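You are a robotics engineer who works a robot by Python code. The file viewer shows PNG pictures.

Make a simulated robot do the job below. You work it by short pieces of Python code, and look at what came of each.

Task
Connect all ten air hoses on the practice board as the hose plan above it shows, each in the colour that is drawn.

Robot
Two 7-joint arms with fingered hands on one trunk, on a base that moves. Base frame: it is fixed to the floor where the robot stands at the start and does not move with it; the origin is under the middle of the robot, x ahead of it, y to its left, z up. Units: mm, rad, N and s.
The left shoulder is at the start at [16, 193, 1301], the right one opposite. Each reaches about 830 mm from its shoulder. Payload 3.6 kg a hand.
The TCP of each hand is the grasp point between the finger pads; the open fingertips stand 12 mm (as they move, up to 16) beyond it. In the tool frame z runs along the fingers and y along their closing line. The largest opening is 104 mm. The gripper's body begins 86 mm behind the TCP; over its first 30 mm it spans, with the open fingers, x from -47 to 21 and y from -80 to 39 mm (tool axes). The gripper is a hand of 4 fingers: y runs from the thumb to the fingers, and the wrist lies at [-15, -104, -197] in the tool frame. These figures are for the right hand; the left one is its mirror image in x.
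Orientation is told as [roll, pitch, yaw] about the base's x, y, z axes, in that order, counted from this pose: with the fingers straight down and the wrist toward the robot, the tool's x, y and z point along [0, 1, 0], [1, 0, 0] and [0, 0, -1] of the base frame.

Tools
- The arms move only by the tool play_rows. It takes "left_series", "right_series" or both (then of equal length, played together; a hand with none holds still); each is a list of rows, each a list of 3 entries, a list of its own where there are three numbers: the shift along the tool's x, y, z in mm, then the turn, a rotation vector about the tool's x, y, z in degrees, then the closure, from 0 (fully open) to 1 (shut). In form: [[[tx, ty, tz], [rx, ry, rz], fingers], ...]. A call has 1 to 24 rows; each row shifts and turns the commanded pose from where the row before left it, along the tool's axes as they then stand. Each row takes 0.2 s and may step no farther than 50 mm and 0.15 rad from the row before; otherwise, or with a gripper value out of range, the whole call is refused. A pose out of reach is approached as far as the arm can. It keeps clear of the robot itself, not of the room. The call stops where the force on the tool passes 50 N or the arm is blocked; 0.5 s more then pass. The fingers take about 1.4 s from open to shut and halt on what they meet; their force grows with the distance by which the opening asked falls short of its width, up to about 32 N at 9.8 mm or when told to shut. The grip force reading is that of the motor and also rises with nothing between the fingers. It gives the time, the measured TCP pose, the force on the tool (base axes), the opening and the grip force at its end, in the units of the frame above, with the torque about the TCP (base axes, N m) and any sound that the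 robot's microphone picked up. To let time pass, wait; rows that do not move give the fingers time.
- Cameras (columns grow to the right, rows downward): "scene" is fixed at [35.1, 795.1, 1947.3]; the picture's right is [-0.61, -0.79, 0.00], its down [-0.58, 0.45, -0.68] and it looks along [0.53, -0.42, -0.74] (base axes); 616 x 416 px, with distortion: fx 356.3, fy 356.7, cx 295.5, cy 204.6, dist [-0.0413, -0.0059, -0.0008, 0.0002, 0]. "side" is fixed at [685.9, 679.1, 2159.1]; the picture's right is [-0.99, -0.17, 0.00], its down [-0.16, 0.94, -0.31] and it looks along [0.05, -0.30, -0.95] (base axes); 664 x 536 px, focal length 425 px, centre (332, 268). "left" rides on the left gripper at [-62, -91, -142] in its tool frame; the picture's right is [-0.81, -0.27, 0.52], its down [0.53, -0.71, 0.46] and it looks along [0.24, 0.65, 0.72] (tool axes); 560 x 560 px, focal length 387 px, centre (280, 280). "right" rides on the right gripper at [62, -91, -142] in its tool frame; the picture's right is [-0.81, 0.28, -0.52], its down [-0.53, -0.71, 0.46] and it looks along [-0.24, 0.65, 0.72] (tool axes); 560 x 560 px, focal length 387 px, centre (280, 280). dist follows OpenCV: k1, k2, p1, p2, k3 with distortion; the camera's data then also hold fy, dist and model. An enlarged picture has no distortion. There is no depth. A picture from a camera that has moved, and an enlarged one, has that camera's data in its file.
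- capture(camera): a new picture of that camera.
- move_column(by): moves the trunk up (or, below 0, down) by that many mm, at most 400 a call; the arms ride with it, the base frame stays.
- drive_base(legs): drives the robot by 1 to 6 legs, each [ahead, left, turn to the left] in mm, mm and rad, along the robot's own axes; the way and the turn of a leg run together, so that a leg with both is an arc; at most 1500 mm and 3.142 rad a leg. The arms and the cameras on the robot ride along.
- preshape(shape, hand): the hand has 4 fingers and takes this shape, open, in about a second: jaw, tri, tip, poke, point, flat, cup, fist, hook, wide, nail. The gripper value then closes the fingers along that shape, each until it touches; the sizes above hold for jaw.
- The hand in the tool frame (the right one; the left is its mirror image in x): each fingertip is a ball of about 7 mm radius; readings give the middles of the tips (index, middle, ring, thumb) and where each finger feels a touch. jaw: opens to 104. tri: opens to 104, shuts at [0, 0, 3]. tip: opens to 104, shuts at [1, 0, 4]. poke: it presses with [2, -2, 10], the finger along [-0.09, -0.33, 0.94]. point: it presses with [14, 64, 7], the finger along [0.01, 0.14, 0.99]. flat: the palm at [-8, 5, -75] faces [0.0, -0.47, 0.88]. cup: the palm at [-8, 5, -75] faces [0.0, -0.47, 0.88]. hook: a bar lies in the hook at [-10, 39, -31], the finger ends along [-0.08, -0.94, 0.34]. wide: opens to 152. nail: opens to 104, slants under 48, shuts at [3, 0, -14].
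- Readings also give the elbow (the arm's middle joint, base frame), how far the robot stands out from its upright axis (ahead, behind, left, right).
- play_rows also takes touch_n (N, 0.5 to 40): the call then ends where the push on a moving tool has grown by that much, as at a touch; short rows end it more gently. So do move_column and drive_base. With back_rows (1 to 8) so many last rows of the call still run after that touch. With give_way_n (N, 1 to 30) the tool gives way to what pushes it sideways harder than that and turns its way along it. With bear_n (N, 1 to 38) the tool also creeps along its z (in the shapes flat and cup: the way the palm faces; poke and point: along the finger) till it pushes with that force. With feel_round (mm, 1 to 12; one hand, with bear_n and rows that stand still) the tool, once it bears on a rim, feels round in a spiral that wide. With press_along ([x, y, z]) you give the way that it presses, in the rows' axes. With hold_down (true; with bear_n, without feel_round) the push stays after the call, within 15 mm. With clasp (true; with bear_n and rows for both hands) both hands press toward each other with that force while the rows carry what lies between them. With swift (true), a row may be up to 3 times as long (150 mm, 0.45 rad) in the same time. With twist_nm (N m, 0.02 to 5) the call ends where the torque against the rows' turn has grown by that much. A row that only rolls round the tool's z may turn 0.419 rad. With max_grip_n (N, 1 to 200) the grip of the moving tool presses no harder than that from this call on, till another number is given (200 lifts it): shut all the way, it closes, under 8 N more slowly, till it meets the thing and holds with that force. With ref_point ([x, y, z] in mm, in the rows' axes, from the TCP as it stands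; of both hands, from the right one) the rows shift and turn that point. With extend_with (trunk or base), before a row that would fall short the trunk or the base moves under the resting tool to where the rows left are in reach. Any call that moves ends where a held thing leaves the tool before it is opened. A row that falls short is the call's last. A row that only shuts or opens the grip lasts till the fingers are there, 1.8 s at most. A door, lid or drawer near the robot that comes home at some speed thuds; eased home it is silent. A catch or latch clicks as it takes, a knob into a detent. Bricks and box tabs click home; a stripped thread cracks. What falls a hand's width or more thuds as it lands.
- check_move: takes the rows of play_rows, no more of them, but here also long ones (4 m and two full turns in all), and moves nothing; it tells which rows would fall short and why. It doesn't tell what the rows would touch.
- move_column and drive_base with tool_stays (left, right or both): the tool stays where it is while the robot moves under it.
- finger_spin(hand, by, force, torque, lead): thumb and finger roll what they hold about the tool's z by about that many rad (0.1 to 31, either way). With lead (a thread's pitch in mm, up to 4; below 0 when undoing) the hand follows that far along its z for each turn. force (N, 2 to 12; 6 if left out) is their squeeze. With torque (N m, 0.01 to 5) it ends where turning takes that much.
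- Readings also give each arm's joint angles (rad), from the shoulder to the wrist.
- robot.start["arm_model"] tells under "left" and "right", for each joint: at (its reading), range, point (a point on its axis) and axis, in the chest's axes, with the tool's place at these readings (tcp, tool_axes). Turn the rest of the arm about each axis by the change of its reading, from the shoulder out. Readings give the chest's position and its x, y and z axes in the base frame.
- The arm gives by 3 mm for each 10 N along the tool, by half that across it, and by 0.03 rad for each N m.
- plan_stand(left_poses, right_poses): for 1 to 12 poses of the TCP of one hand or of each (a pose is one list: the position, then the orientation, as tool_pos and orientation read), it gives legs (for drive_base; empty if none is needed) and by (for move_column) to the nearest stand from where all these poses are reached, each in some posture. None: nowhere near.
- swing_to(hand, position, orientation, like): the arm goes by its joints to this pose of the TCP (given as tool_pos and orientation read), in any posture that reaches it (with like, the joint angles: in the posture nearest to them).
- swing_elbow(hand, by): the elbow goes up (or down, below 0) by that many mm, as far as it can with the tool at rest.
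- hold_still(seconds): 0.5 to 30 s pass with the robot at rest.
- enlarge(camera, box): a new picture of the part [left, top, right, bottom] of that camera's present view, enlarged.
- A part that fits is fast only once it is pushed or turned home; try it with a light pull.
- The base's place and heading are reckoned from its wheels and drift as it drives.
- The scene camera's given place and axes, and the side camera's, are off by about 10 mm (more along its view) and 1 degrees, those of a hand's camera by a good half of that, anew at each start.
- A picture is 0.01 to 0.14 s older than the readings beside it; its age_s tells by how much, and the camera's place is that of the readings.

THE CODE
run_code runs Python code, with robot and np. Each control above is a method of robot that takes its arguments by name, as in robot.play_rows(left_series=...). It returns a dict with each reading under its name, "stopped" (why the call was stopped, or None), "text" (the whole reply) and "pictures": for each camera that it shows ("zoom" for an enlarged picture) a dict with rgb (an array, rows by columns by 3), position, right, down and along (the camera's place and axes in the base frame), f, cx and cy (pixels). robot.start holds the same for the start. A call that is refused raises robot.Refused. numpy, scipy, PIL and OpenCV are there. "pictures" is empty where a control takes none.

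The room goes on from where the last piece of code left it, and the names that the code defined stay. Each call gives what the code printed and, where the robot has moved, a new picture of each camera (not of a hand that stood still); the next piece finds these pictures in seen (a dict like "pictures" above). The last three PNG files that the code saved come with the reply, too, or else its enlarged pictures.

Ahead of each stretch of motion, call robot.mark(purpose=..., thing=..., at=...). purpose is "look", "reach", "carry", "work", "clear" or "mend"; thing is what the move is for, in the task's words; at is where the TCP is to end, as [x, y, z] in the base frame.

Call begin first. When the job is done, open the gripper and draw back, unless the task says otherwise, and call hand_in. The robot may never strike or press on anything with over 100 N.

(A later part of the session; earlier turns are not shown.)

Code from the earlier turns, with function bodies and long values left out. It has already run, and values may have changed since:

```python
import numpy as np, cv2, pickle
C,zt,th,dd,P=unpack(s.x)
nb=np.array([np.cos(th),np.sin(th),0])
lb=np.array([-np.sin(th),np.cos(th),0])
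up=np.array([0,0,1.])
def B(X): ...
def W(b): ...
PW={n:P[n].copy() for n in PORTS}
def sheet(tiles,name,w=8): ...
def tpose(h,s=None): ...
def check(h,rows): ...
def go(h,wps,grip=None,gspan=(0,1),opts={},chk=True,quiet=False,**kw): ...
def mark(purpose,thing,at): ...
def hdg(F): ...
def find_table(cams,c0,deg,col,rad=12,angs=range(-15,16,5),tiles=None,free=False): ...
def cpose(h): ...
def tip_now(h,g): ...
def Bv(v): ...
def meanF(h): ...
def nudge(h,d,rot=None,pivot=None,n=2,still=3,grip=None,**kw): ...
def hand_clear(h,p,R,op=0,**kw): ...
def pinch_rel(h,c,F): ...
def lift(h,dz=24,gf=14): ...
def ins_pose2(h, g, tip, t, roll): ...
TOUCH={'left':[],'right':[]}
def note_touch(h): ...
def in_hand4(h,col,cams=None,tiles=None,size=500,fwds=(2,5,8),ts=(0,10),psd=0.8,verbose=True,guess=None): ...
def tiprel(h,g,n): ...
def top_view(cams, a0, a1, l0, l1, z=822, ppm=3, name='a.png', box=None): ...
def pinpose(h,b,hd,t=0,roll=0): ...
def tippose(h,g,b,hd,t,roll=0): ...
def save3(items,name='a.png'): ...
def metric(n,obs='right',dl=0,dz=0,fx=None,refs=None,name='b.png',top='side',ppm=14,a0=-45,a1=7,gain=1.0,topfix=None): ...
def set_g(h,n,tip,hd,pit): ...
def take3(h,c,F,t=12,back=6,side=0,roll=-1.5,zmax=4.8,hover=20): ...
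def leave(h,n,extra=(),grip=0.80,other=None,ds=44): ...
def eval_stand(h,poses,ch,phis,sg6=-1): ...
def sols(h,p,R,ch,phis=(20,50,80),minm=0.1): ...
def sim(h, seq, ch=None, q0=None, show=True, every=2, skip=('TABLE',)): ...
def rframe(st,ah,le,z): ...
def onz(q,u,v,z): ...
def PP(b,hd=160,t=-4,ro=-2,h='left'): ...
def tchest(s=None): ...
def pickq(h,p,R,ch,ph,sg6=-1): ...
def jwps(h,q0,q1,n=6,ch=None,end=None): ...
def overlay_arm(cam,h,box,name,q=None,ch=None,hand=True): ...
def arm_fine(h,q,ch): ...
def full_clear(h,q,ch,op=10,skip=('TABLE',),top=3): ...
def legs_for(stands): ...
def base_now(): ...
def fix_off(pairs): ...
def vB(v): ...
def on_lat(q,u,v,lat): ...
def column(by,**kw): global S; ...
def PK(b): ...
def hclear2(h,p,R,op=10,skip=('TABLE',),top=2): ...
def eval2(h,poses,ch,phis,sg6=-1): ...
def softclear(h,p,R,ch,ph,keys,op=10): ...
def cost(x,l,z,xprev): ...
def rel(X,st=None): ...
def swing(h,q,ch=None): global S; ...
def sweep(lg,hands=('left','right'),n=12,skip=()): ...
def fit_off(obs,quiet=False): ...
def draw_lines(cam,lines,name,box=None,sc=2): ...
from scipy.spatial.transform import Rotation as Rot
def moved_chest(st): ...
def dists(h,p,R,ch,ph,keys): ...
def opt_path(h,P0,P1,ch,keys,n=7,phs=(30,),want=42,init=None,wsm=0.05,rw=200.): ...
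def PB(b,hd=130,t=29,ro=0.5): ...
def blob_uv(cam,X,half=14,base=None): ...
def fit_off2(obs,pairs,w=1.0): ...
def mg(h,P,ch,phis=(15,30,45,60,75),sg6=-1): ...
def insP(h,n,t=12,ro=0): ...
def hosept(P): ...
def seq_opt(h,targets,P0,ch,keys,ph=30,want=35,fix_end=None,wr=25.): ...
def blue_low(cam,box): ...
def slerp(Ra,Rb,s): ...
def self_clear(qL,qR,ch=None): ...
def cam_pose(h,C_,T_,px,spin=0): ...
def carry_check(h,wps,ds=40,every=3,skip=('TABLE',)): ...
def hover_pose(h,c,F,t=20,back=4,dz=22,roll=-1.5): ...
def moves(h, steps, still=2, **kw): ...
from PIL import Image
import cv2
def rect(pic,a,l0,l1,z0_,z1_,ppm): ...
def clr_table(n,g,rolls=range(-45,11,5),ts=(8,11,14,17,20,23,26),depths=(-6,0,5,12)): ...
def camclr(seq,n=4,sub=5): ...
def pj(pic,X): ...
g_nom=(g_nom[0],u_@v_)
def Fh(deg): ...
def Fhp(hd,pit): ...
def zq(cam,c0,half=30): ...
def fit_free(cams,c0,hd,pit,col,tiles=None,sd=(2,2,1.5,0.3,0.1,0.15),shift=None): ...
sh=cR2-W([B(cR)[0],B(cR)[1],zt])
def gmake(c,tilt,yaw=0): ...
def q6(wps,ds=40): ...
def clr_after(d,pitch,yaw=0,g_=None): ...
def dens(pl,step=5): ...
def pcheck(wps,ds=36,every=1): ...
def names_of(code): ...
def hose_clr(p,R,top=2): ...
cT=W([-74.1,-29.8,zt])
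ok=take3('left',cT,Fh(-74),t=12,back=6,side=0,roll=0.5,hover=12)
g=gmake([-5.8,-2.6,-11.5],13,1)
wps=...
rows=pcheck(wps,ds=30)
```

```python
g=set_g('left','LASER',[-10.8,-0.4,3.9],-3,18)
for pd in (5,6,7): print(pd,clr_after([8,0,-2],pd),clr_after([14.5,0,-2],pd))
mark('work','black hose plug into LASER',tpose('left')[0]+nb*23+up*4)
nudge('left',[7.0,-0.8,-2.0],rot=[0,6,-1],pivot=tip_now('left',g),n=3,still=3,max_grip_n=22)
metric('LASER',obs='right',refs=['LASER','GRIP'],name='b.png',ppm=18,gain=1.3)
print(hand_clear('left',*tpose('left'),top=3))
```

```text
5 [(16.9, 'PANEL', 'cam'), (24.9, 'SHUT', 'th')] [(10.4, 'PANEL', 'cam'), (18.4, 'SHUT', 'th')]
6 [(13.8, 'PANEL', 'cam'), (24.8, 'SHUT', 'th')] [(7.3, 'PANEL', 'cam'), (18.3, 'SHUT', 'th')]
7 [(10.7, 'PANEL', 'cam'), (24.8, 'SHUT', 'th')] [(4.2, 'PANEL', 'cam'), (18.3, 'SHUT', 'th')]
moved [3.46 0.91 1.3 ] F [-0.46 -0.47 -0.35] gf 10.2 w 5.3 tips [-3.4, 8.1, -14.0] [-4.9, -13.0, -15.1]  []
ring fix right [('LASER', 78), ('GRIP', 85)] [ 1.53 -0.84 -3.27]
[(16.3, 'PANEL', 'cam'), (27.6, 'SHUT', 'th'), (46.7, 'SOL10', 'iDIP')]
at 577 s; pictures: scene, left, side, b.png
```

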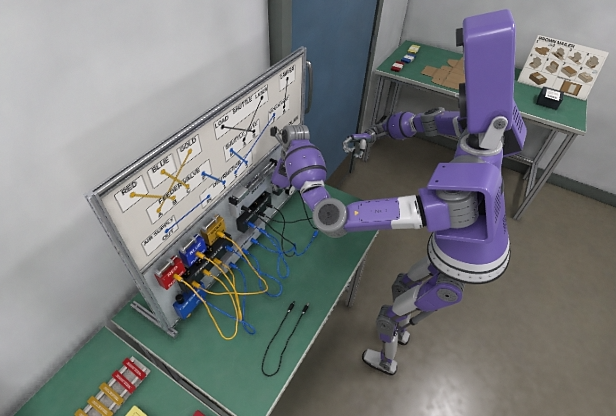

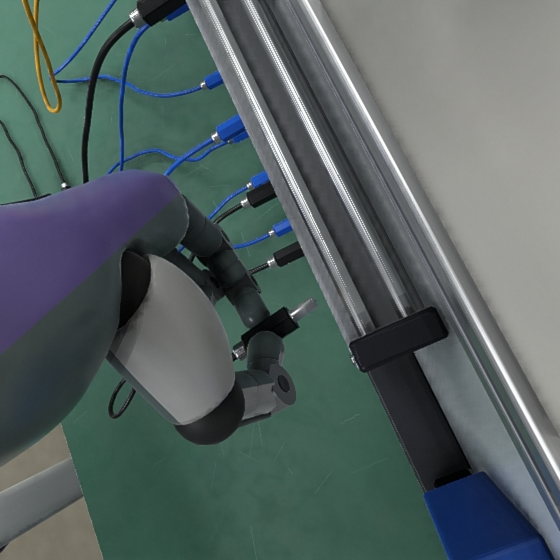

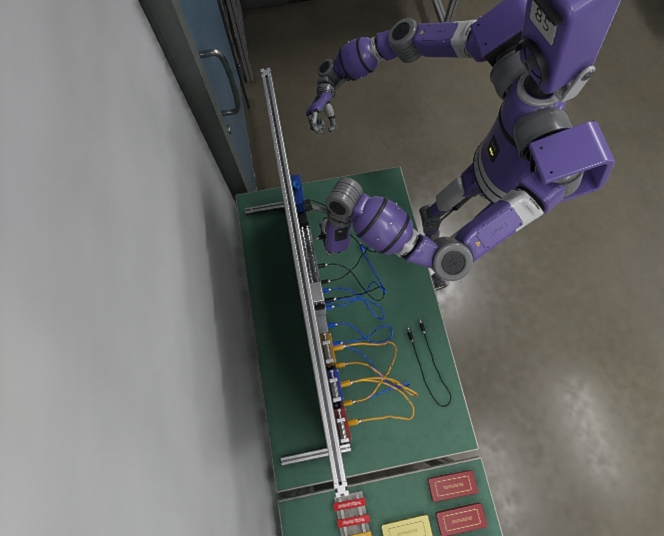

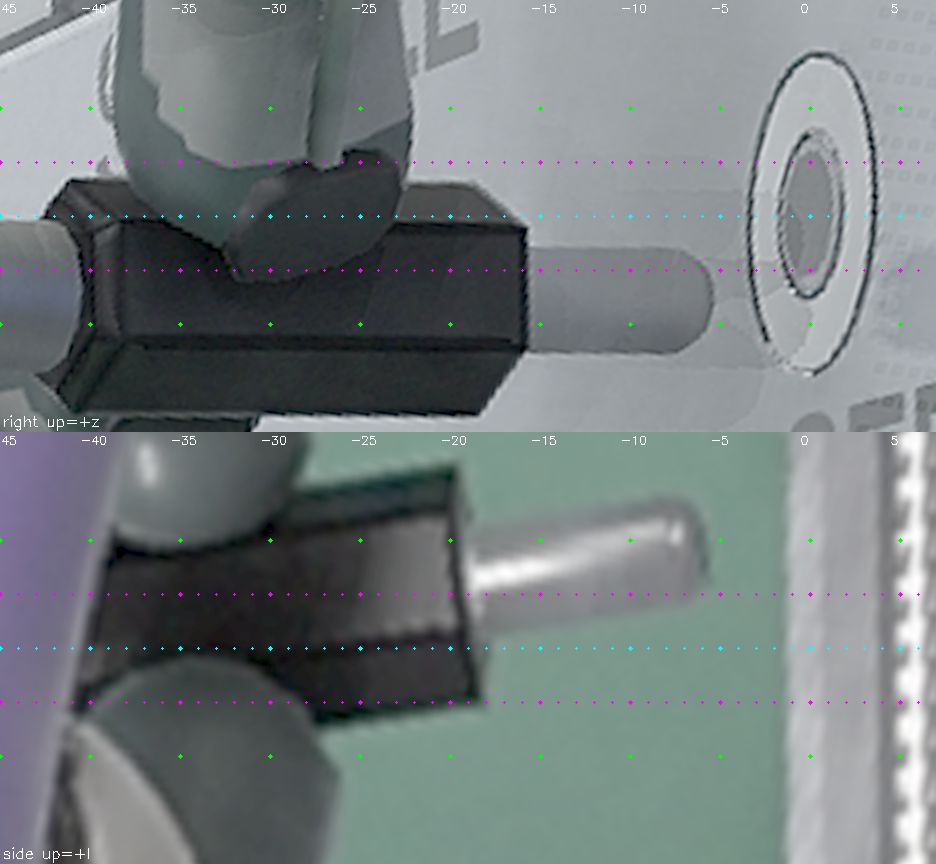

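```python
g=set_g('left','LASER',[-5.3,3.5,-4.3],8,0.5)
nudge('left',[3.0,-3.5,4.2],rot=[0,-1.5,-6.5],pivot=tip_now('left',g),n=3,still=2,max_grip_n=22)
metric('LASER',obs='right',refs=['LASER','GRIP'],name='b.png',ppm=18,gain=1.3)
print(hand_clear('left',*tpose('left'),top=3))
```

```text
moved [ 3.24 -0.51  1.5 ] F [ 0.11 -0.4  -0.18] gf 10.2 w 5.3 tips [-3.4, 8.1, -14.0] [-4.9, -13.0, -15.1]  []
ring fix right [('LASER', 73), ('GRIP', 85)] [ 1.34 -0.78 -3.12]
[(19.4, 'PANEL', 'cam'), (21.3, 'SHUT', 'iPIP'), (41.0, 'SOL10', 'iPIP')]
at 578 s; pictures: scene, left, side, b.png
```

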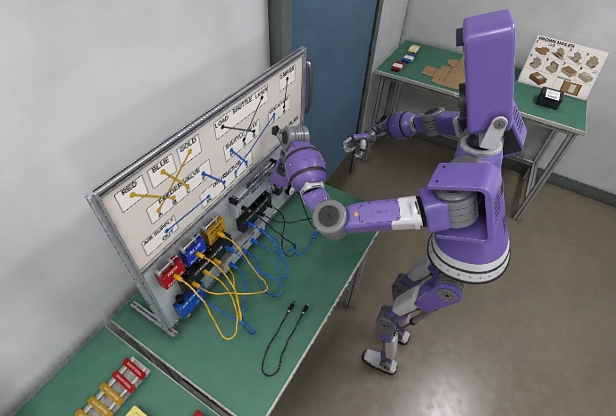

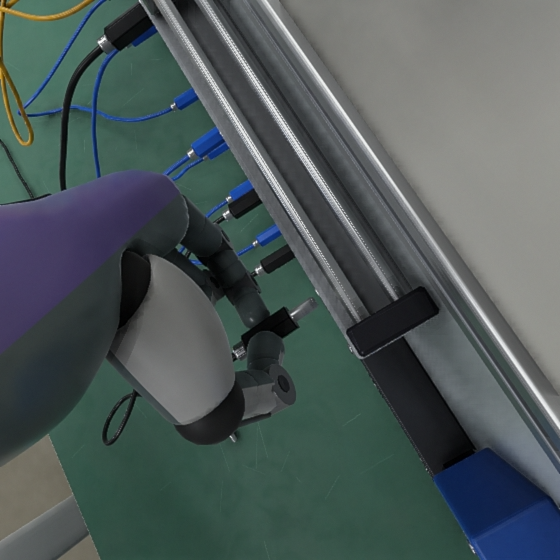

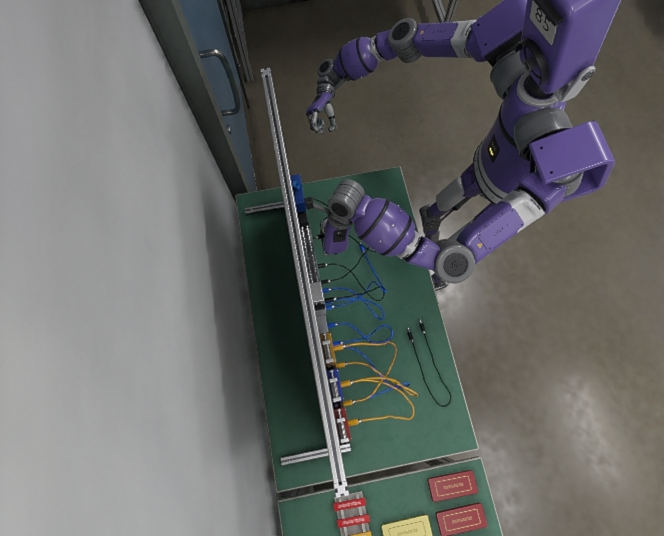

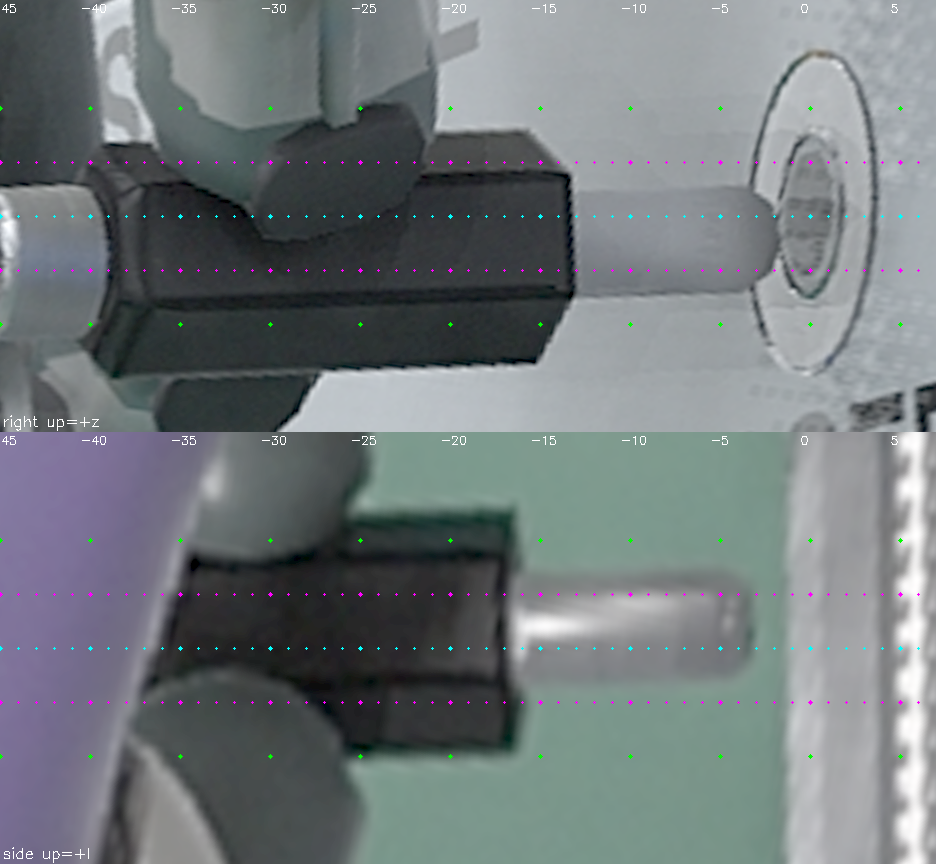

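```python
g=set_g('left','LASER',[-2.8,0.2,-1.3],1.5,2)
moves('left',[[1.0,-0.2,1.3],[2.5,0,0.1],[2.5,0,0.1],[2.2,0.1,0.3]],still=2,touch_n=8,max_grip_n=24)
t_=tiprel('left',g,'LASER'); F_=meanF('left'); print(t_,F_,hand_clear('left',*tpose('left'),top=3))
metric('LASER',obs='right',refs=['GRIP'],name='b.png',ppm=18,gain=1.3)
```

```text
moved [7.6 0.9 2.5] F [-3.2  1.8 -1.3] w 5.0 gf 24.1 None []
[4.81 1.13 1.27] [-3.2   1.77 -1.34] [(12.1, 'PANEL', 'cam'), (13.7, 'SHUT', 'iPIP'), (37.6, 'SOL10', 'i')]
ring fix right [('GRIP', 85)] [ 1.59 -0.33 -2.94]
at 580 s; pictures: scene, left, side, b.png
```

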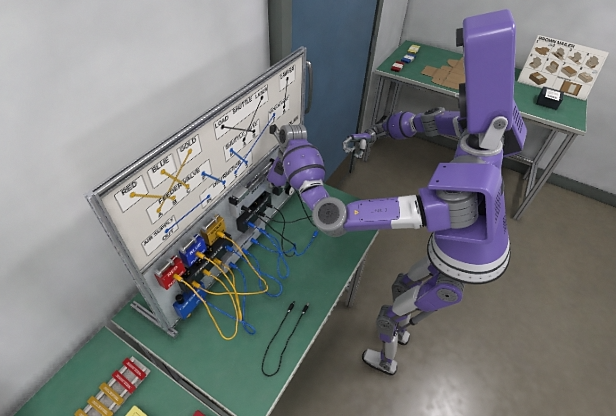

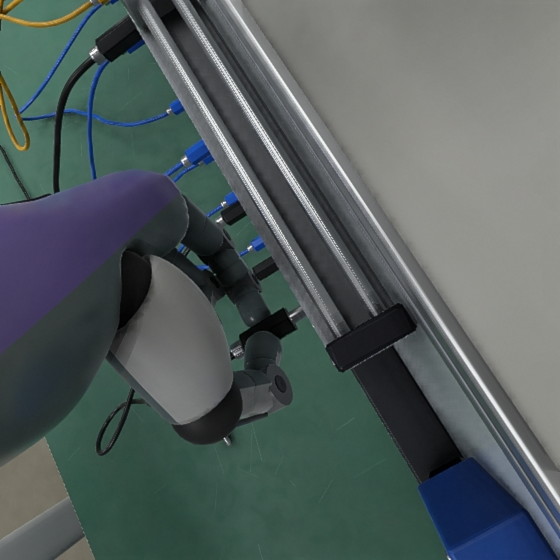

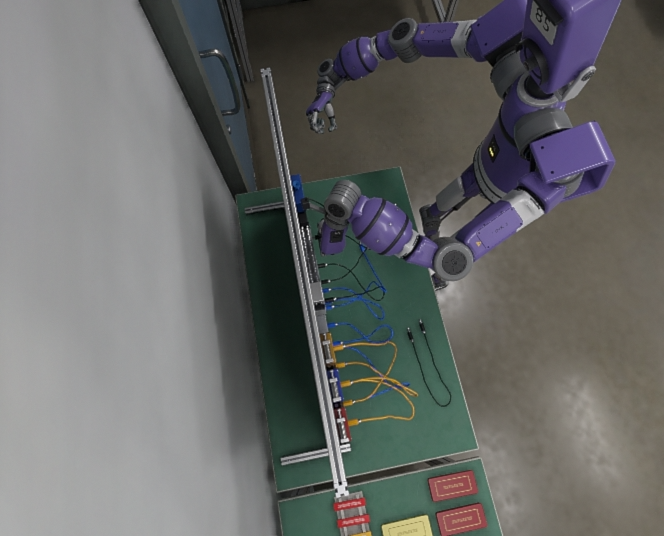

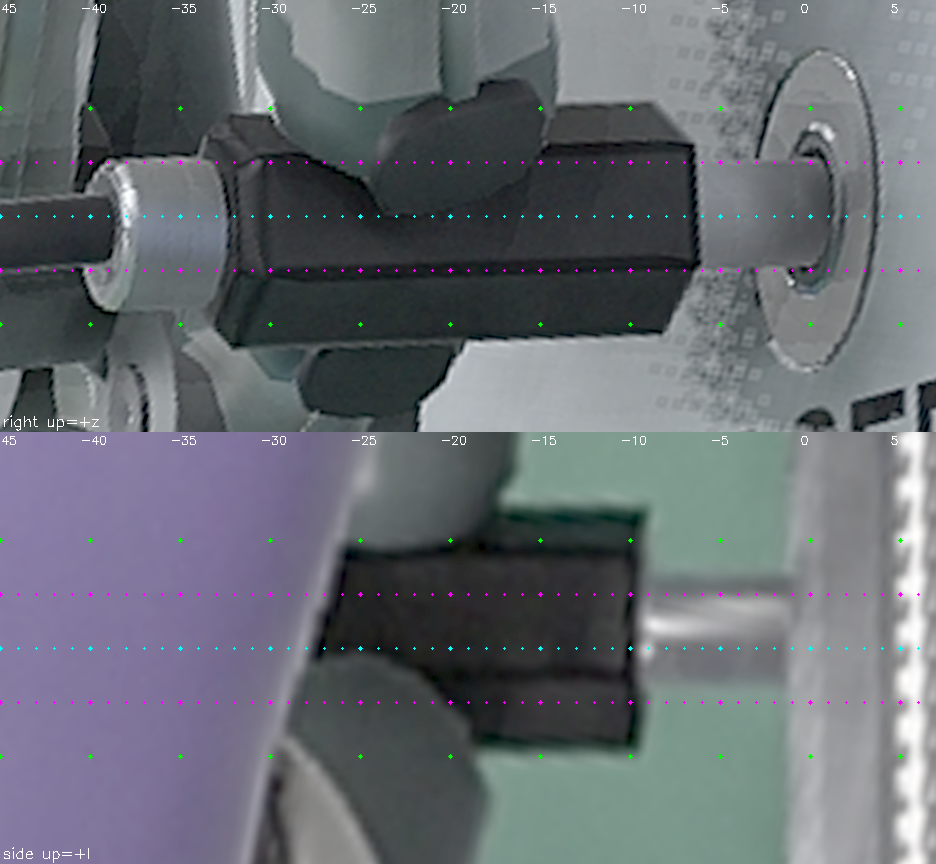

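```python
p,R=tpose('left'); pin=p+R@np.array([-3.5,-2.5,-11.])
def clr_pin(d,pitch,yaw):
    Q=Rot.from_rotvec(up*np.radians(yaw)).as_matrix()@Rot.from_rotvec(lb*np.radians(pitch)).as_matrix()
    return hand_clear('left',pin+Bv(np.array(d,float))+Q@(p-pin),Q@R,top=3)
for pd,yw in ((-2,0),(-3,3),(-3,4),(-3,5)): print(pd,yw,clr_pin([13,0,0.5],pd,yw))
nudge('left',[16,0,0.4],rot=[0,-3,4],pivot=pin,n=6,still=2,max_grip_n=32)
print(hand_clear('left',*tpose('left'),top=3))
metric('LASER',obs='right',refs=['GRIP'],name='b.png',ppm=18,gain=1.3)
```

```text
-2 0 [(0.6, 'SHUT', 'iPIP'), (5.2, 'PANEL', 'cam'), (30.4, 'SOL10', 'i')]
-3 3 [(3.2, 'SHUT', 'iPIP'), (7.6, 'PANEL', 'cam'), (31.3, 'SOL10', 'i')]
-3 4 [(3.8, 'SHUT', 'i'), (7.4, 'PANEL', 'cam'), (31.7, 'SOL10', 'i')]
-3 5 [(4.0, 'SHUT', 'i'), (7.2, 'PANEL', 'cam'), (32.0, 'SOL10', 'i')]
moved [11.51  0.35 -0.4 ] F [-17.43   0.79   0.27] gf 31.9 w 3.9 tips [-3.1, 8.7, -12.9] [-1.1, -10.8, -14.7]  ['heard: snap']
[(6.1, 'SHUT', 'i'), (9.4, 'PANEL', 'cam'), (32.1, 'SOL10', 'i')]
ring fix right [('GRIP', 85)] [ 2.07 -0.7  -2.33]
at 581 s; pictures: scene, left, side, b.png
```

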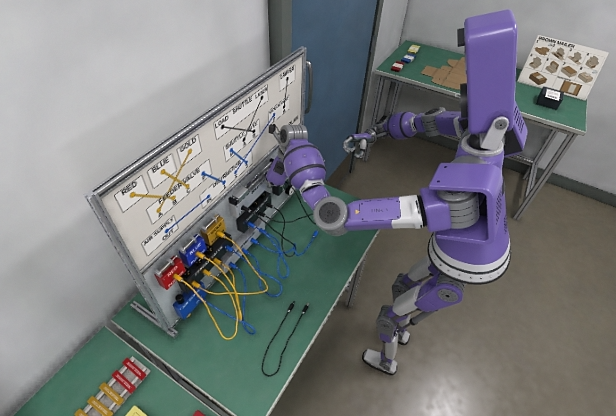

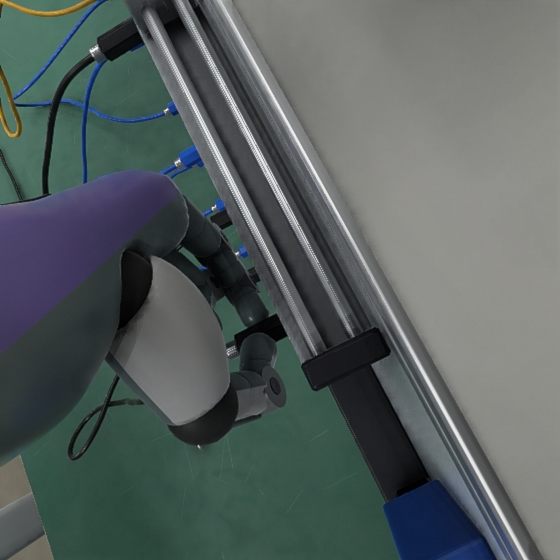

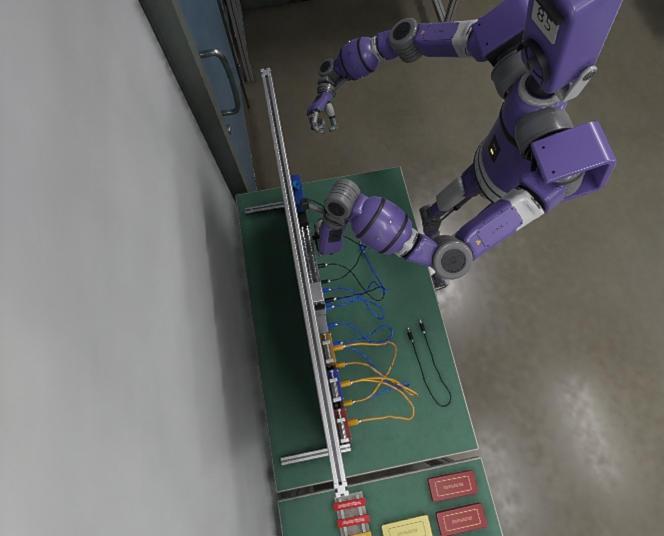

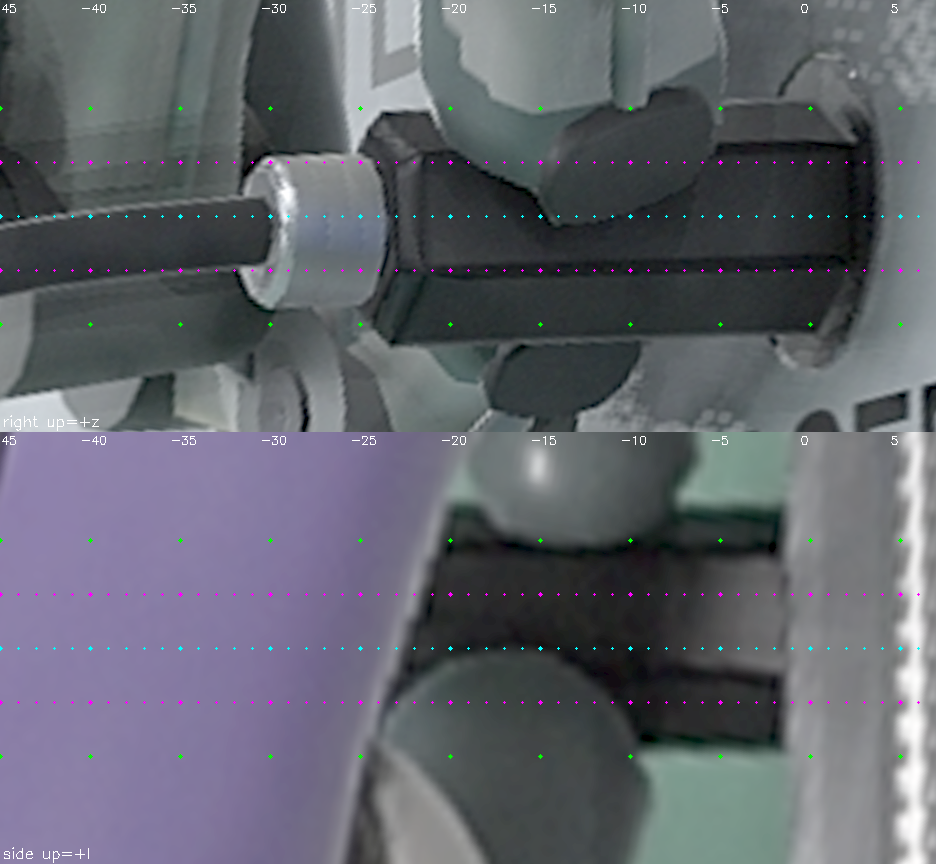

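```python
wp_leave=leave('left','LASER')
print([B(p).round(0) for p,R in wp_leave], B(tpose('left')[0]).round(0))
top_view(['side'],-300,10,-200,200,z=900,ppm=2.4,name='c.png')
# side view from the right hand's camera, rectified onto the plane l=0
def side_rect(cam,l_,a0,a1,z0_,z1_,ppm,X,half):
    q=zq(cam,X,half)
    As=np.arange(a0,a1,1/ppm); zs=np.arange(z1_,z0_,-1/ppm)
    P=np.array([W([a_,l_,0]) for a_ in As]); Xw=np.repeat(P[None],len(zs),0); Xw[...,2]=zs[:,None]
    d=Xw-np.array(q['position']); x=d@np.array(q['right']); y=d@np.array(q['down']); z=d@np.array(q['along'])
    im=cv2.remap(q['rgb'],(q['f']*x/z+q['cx']).astype(np.float32),(q['f']*y/z+q['cy']).astype(np.float32),cv2.INTER_CUBIC)
    im=np.ascontiguousarray(im)
    for a_ in range(int(np.ceil(a0/50)*50),int(a1)+1,50):
        for zz in range(int(np.ceil(z0_/50)*50),int(z1_)+1,50):
            u=(int((a_-a0)*ppm),int((z1_-zz)*ppm)); cv2.circle(im,u,2,(255,255,0),-1)
            if zz==int(np.ceil(z0_/50)*50): cv2.putText(im,str(a_),u,0,0.45,(255,255,0))
            if a_==int(np.ceil(a0/50)*50): cv2.putText(im,str(zz),u,0,0.45,(255,255,0))
    return im
Image.fromarray(side_rect('right',0,-300,20,790,1110,2.6,W([-130,0,950]),200)).save('a.png')
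save3([('scene',W([-140,-10,900]),140),('left',W([-160,-40,880]),90)],'b.png')
```

```text
moved [-0.76 -0.03 -0.5 ] F [ 7.31  0.96 -0.46] gf 31.9 w 3.9 tips [-4.1, 9.1, -13.4] [-2.4, -11.3, -15.5]  []
[array([ -43.,  -46., 1073.]), array([ -72.,  -54., 1109.])] [ -17.  -46. 1068.]
at 584 s; pictures: scene, left, side, c.png, a.png, b.png
```

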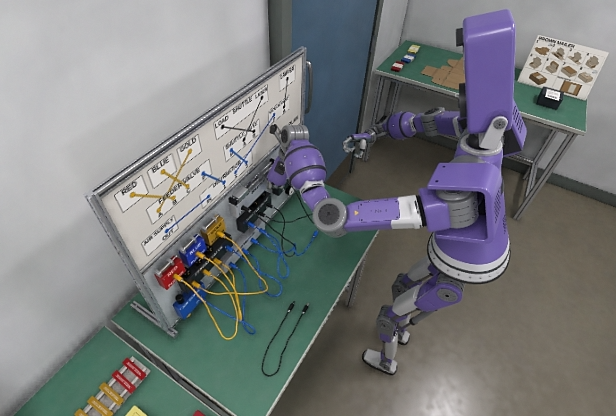

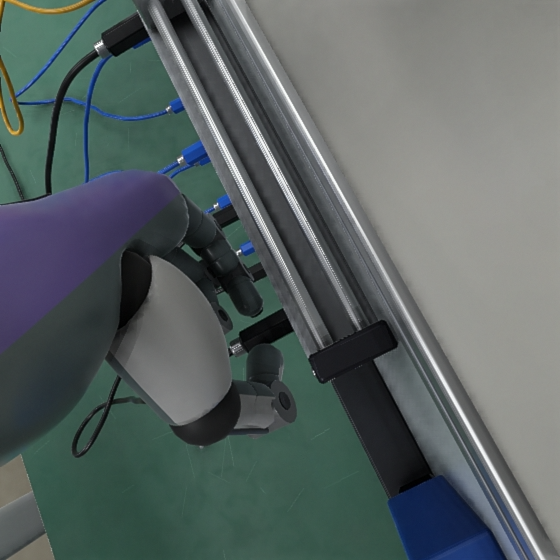

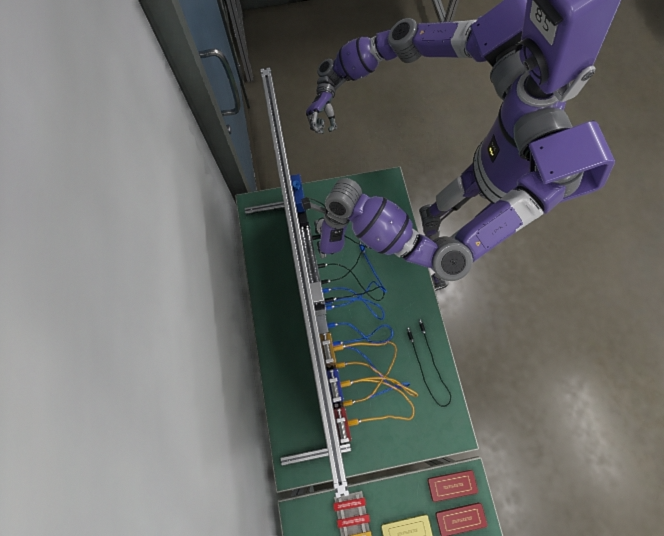

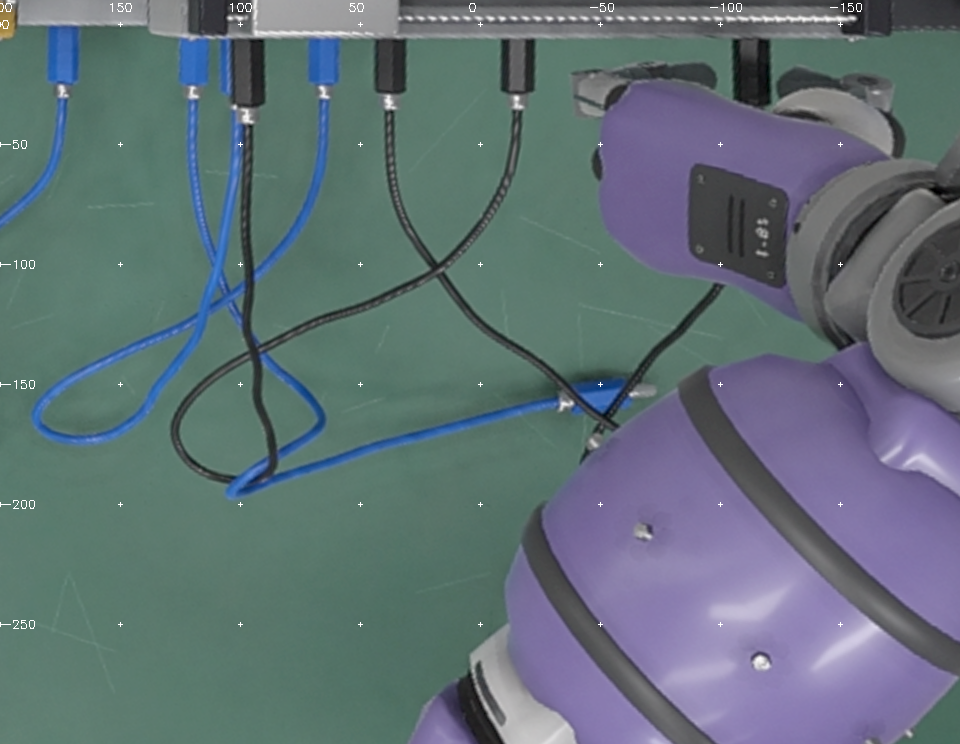

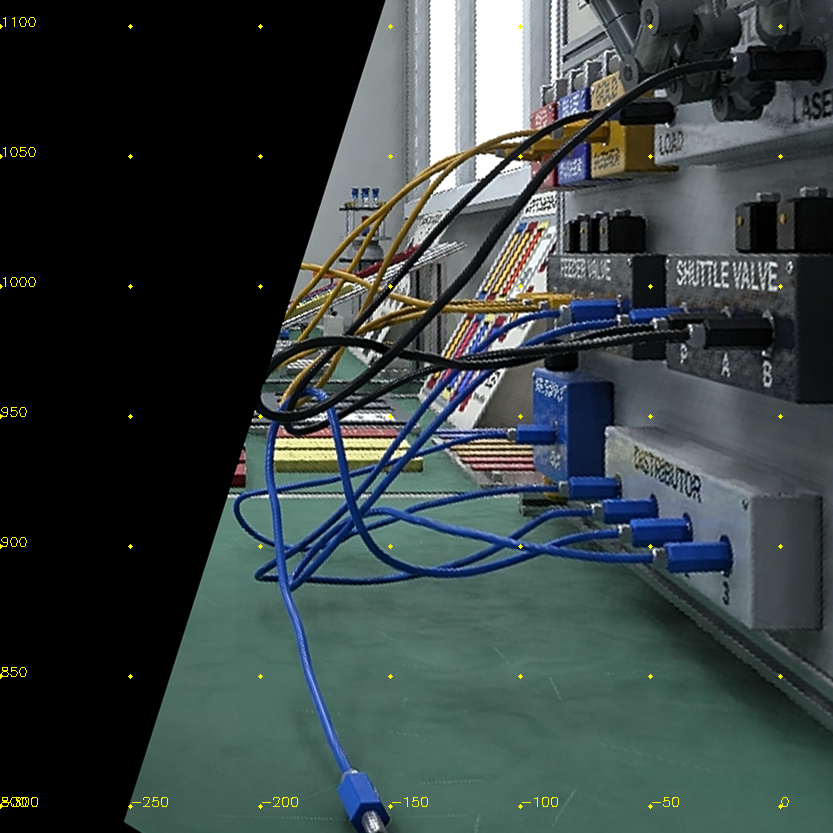

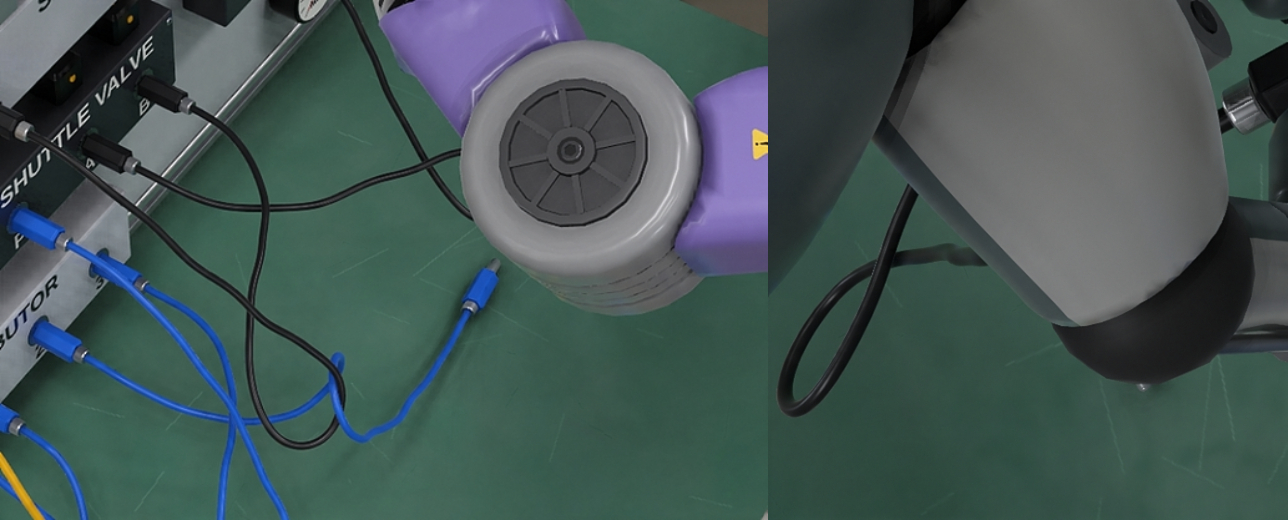

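```python
tiles=[]
cS,FS=fit_free(['scene','right'],W([-163,-78,zt+1]),-78,-4,'B',tiles,sd=(4,4,2,0.3,0.15,0.2))
cS1,FS1=find_table(['scene'],W([-163,-78,zt]),-78,'B',rad=8,angs=range(-9,10,3),tiles=tiles)
sheet(tiles,'a.png',4)
HOSE={'K1':dens([(-31,59.5,978),(-70,55,974),(-95,42,972),(-125,12,972),(-151,-31,978),(-180,-55,975),(-200,-45,960),(-190,-25,950),(-165,-20,958),(-135,-40,985),(-100,-52,1030),(-60,-43,1072),(-31,-40.5,1078)]),
'K2':dens([(-31,9.5,978),(-70,18,975),(-100,45,970),(-125,100,965),(-165,135,950),(-185,112,943),(-150,112,985),(-100,130,1045),(-60,139,1073),(-31,139.5,1078)]),
'B1':dens([(-190,108,955),(-188,70,900),(-180,20,860),(-170,-30,835),(-166,-60,827)])}
ims=[]
for cam,X,half in (('scene',W([-140,-10,950]),140),('left',W([-170,-40,960]),70),('right',W([-130,0,960]),150),('side',W([-120,20,950]),150)):
    q=zq(cam,X,half); im=np.ascontiguousarray(q['rgb'].copy())
    for k,P in HOSE.items():
        for x in P[::2]:
            cv2.circle(im,pj(q,x),1,(255,255,0),-1)
    ims.append(cv2.resize(im,(int(im.shape[1]*480/im.shape[0]),480)))
Image.fromarray(np.vstack([np.hstack([ims[0],ims[1]])[:,:1070],np.hstack([ims[2],ims[3]])[:,:1070]])).save('b.png')
```

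```text
plug [-163.89  -76.62  827.15] hdg -76.4 pitch -5.0 inl 30 174
plug [-165.33  -75.53  825.47] hdg -84.2 pitch -0.0 roll -5 score 0.75 inl 77/103
at 584 s; pictures: a.png, b.png
```

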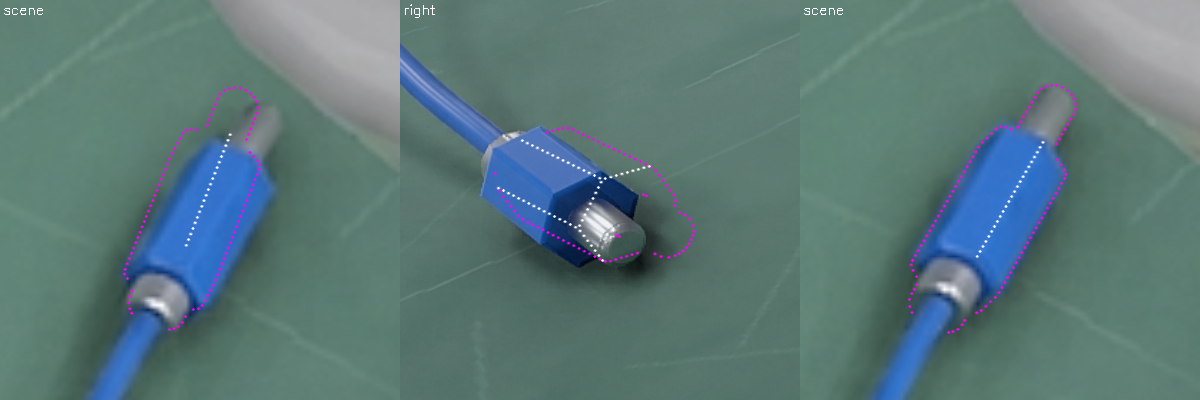

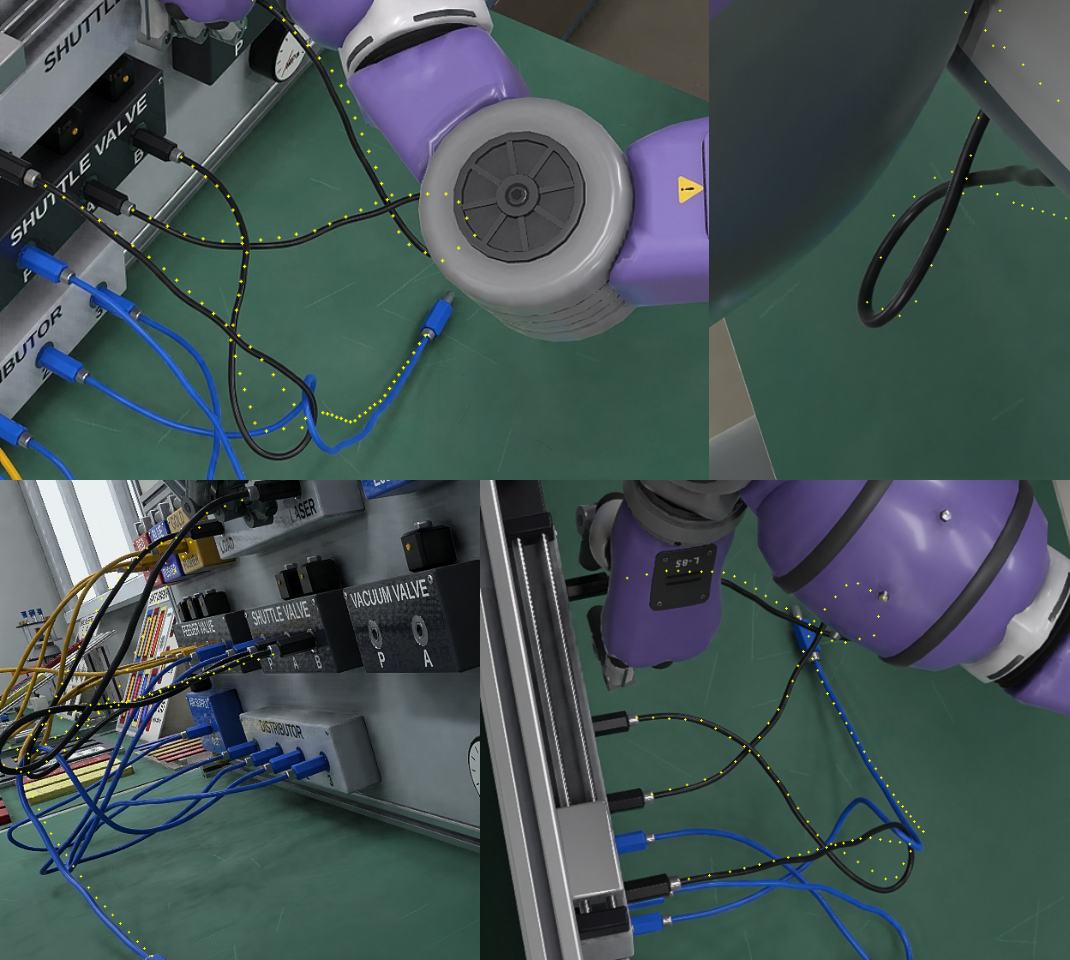

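```python
cS=W([-165.3,-75.8,zt]); FS=Fh(-83)
Pp=B(cS-6.5*FS[:,0])
for hd_ in (-83,-75,-68):
    for t_ in (6,9,12):
        print(hd_,t_,hose_clr(*pinpose('left',[Pp[0],Pp[1],zt+3],hd_,t_,0.5),top=2),hose_clr(*pinpose('left',[Pp[0],Pp[1],zt+20],hd_,t_,0.5),top=1))
clr_table('VV_P',g_nom,rolls=[-45,-40,-35,-30,-25,-20,-15,-10,0,10,20],ts=(8,11,14,17,23))
for ro in (-35,-25,-20): print(ro,hose_clr(*ins_pose2('left',g_nom,PW['VV_P']-nb*15,14,ro)),mg('left',ins_pose2('left',g_nom,PW['VV_P']+nb*12,14,ro),tchest()),mg('left',ins_pose2('left',g_nom,PW['VV_P']-nb*15,14,ro),tchest()))
```

```text
-83 6 [(-11, 'K1', 'flange'), (7, 'B1', 'i')] [(-10, 'K1', 'flange')]
-83 9 [(-9, 'K1', 'flange'), (6, 'B1', 'mDIP')] [(-9, 'K1', 'flange')]
-83 12 [(-6, 'K1', 'flange'), (5, 'B1', 'rDIP')] [(-8, 'K1', 'flange')]
-75 6 [(-7, 'K1', 'flange'), (6, 'B1', 'i')] [(-6, 'K1', 'flange')]
-75 9 [(-6, 'K1', 'flange'), (6, 'B1', 'i')] [(-6, 'K1', 'flange')]
-75 12 [(-4, 'K1', 'flange'), (4, 'B1', 'r')] [(-5, 'K1', 'flange')]
-68 6 [(-3, 'K1', 'flange'), (5, 'B1', 'i')] [(-2, 'K1', 'flange')]
-68 9 [(-2, 'K1', 'flange'), (4, 'B1', 'r')] [(-2, 'K1', 'flange')]
-68 12 [(-1, 'K1', 'flange'), (2, 'B1', 'r')] [(-2, 'K1', 'flange')]
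roll -45: |t8  -7.2 PANEL/cam |t11   0.5 PANEL/cam |t14   8.3 PANEL/cam |t17  10.7 VV/th |t23  10.8 VV/th
roll -40: |t8  -7.2 PANEL/cam |t11   0.5 PANEL/cam |t14   8.3 PANEL/cam |t17  10.7 VV/th |t23  10.8 VV/th
roll -35: |t8  -7.2 PANEL/cam |t11   0.5 PANEL/cam |t14   8.3 PANEL/cam |t17  10.7 VV/th |t23  10.8 VV/th
roll -30: |t8  -7.2 PANEL/cam |t11   0.5 PANEL/cam |t14   8.3 PANEL/cam |t17  10.7 VV/th |t23  10.8 VV/th
roll -25: |t8  -7.2 PANEL/cam |t11   0.5 PANEL/cam |t14   8.3 PANEL/cam |t17  10.7 VV/th |t23  10.8 VV/th
roll -20: |t8  -7.2 PANEL/cam |t11   0.5 PANEL/cam |t14   7.2 GRIPB/cam |t17   7.1 GRIPB/cam |t23  10.8 VV/th
roll -15: |t8  -7.2 PANEL/cam |t11  -2.6 GRIPB/cam |t14  -2.6 GRIPB/cam |t17  -2.7 GRIPB/cam |t23   7.4 GRIPB/cam
roll -10: |t8 -12.7 GRIPB/cam |t11 -12.4 GRIPB/cam |t14 -12.4 GRIPB/cam |t17  -8.8 GRIPB/cam |t23   6.6 GRIPB/cam
roll   0: |t8  -7.2 PANEL/cam |t11  -4.8 CUP/cam |t14  -4.8 CUP/cam |t17  -4.6 CUP/cam |t23   8.9 CUP/cam
roll  10: |t8  -7.2 PANEL/cam |t11  -5.1 CUP/cam |t14  -5.2 CUP/cam |t17  -4.8 CUP/cam |t23   8.7 CUP/cam
roll  20: |t8  -7.2 PANEL/cam |t11   0.5 PANEL/cam |t14   8.3 PANEL/cam |t17  10.7 VV/th |t23  10.8 VV/th
-35 [(33, 'K1', 'rPIP'), (81, 'K2', 'iDIP')] -1.0 0.05
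-25 [(30, 'K1', 'rPIP'), (75, 'K2', 'i')] 0.11 0.07
-20 [(27, 'K1', 'r'), (71, 'K2', 'iPIP')] 0.13 0.05
at 584 s; pictures: none, as the robot has not moved
```

```python
pc,Rc=cpose('left')
FS=Fh(-79)
wps=[(pc-nb*24+up*3,Rc),pinpose('left',[-66,-62,1112],-14,16,30),pinpose('left',[-85,-150,1085],-40,18,24),pinpose('left',[-135,-185,980],-66,14,8),pinpose('left',[-165,-150,875],-77,12,1),pinpose('left',[Pp[0],Pp[1],zt+20],-79,12,0.5)]
rows=pcheck(wps,ds=38)
print(check('left',rows)[1][:150])
```

```text
0 [ -33.  -47. 1074.] [(-1, 'plugLASER', 'i')] [(3, 'K1', 'i'), (89, 'K2', 'iDIP')]
1 [ -55.  -59. 1088.] [(15, 'plugLASER', 'i')] [(11, 'K1', 'i'), (106, 'K2', 'iPIP')]
2 [ -68.  -79. 1095.] [(23, 'plugLASER', 'i')] [(13, 'K1', 'iDIP'), (117, 'K2', 'iPIP')]
3 [ -74. -102. 1089.] [(18, 'plugLASER', 'iPIP')] [(11, 'K1', 'iPIP'), (121, 'K2', 'iPIP')]
4 [ -80. -125. 1081.] [(29, 'plugLASER', 'iPIP')] [(24, 'K1', 'iPIP'), (130, 'K2', 'iPIP')]
5 [ -86. -148. 1073.] [(49, 'plugLASER', 'iPIP')] [(46, 'K1', 'iPIP'), (142, 'K2', 'iPIP')]
6 [ -95. -161. 1055.] [(54, 'GRIPB', 'iPIP')] [(55, 'K1', 'rPIP'), (145, 'K2', 'iPIP')]
7 [-106. -168. 1031.] [(59, 'GRIPB', 'iPIP')] [(54, 'K1', 'palm'), (146, 'K2', 'rPIP')]
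8 [-117. -174. 1007.] [(68, 'VV', 'iPIP')] [(54, 'K1', 'palm'), (146, 'K2', 'rPIP')]
9 [-128. -181.  984.] [(74, 'VV', 'iPIP')] [(59, 'K1', 'palm'), (148, 'K2', 'palm')]
10 [-138. -183.  957.] [(83, 'VV', 'iPIP')] [(65, 'K1', 'palm'), (147, 'K2', 'palm')]
11 [-148. -173.  925.] [(92, 'VV', 'iPIP')] [(59, 'K1', 'palm'), (136, 'B1', 'rPIP')]
12 [-157. -161.  892.] [(106, 'VV', 'iPIP')] [(41, 'K1', 'palm'), (103, 'B1', 'rPIP')]
13 [-164. -146.  863.] [(115, 'GAUGE', 'iPIP')] [(32, 'K1', 'palm'), (71, 'B1', 'rPIP')]
14 [-166. -115.  847.] [(124, 'GAUGE', 'iPIP')] [(10, 'K1', 'palm'), (46, 'B1', 'rPIP')]
15 [-166.  -81.  835.] [(132, 'plugSV_B', 'palm')] [(-6, 'K1', 'flange'), (23, 'B1', 'i')]
16 [-166.  -70.  831.] [(129, 'plugD3', 'palm')] [(-7, 'K1', 'flange'), (14, 'B1', 'i')]
q6 (np.float64(-1.9), 0.0, -1.4, 17)
every row is in reach
left fingertips at the last pose, as now bent (base frame): [[636.0, 176.0, 843.0], [609.0, 180.0, 874.0], [597.0, 194.0, 879.0]
at 584 s; pictures: scene, side
```

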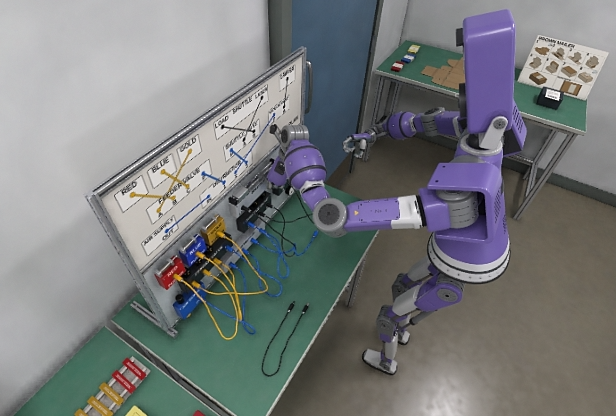

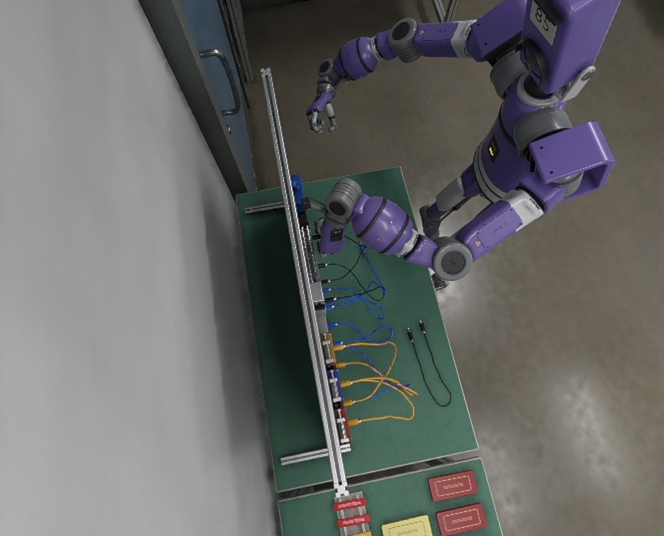

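```python
wps[0]=(pc-nb*24+up*5+lb*2,Rc); wps[1]=pinpose('left',[-66,-56,1116],-14,16,29)
mark('reach','blue hose (DISTRIBUTOR 2 to VACUUM VALVE P), second plug',cS)
go('left',wps,grip=0.78,gspan=(0.2,1),ds=38)
tiles=[]
cL,FL=find_table(['left'],cS,-83,'B',rad=3,angs=range(-6,7,3),tiles=tiles)
cL2,FL2=fit_free(['left','right'],cL,hdg(FL),-3,'B',tiles,shift=sh*0.3)
sheet(tiles,'a.png',4)
print(pinch_rel('left',cL,FL))
save3([('scene',W([-140,-20,900]),150),('right',W([-160,-60,900]),130)],'b.png')
```

```text
left t 588.1 tcp [-167.56  -69.62  831.5 ] F(a,l,z) [-0.17 -0.15  0.4 ] w 22.4 gf 0.0 tips [-3.5, 18.7, -13.5] [-2.1, -18.7, -14.9] q [ 1.07  0.79 -1.65  1.84  0.2  -1.    1.81] el [-395.  199. 1148.] stopped: None
   | left joints allow a turn about the tool's z of: [6.109, -2.269] | stops so far: 1
   rows 17 err [-1.3 -0.5  0.8] [-0.01 -0.05  0.08]
plug [-164.95  -76.56  825.47] hdg -85.3 pitch -0.0 roll -1 score 0.72 inl 100/128
plug [-166.27  -76.96  826.74] hdg -78.4 pitch -9.1 inl 93 216
[-7.43 -2.3  20.76]
at 588 s; pictures: scene, left, side, a.png, b.png
```

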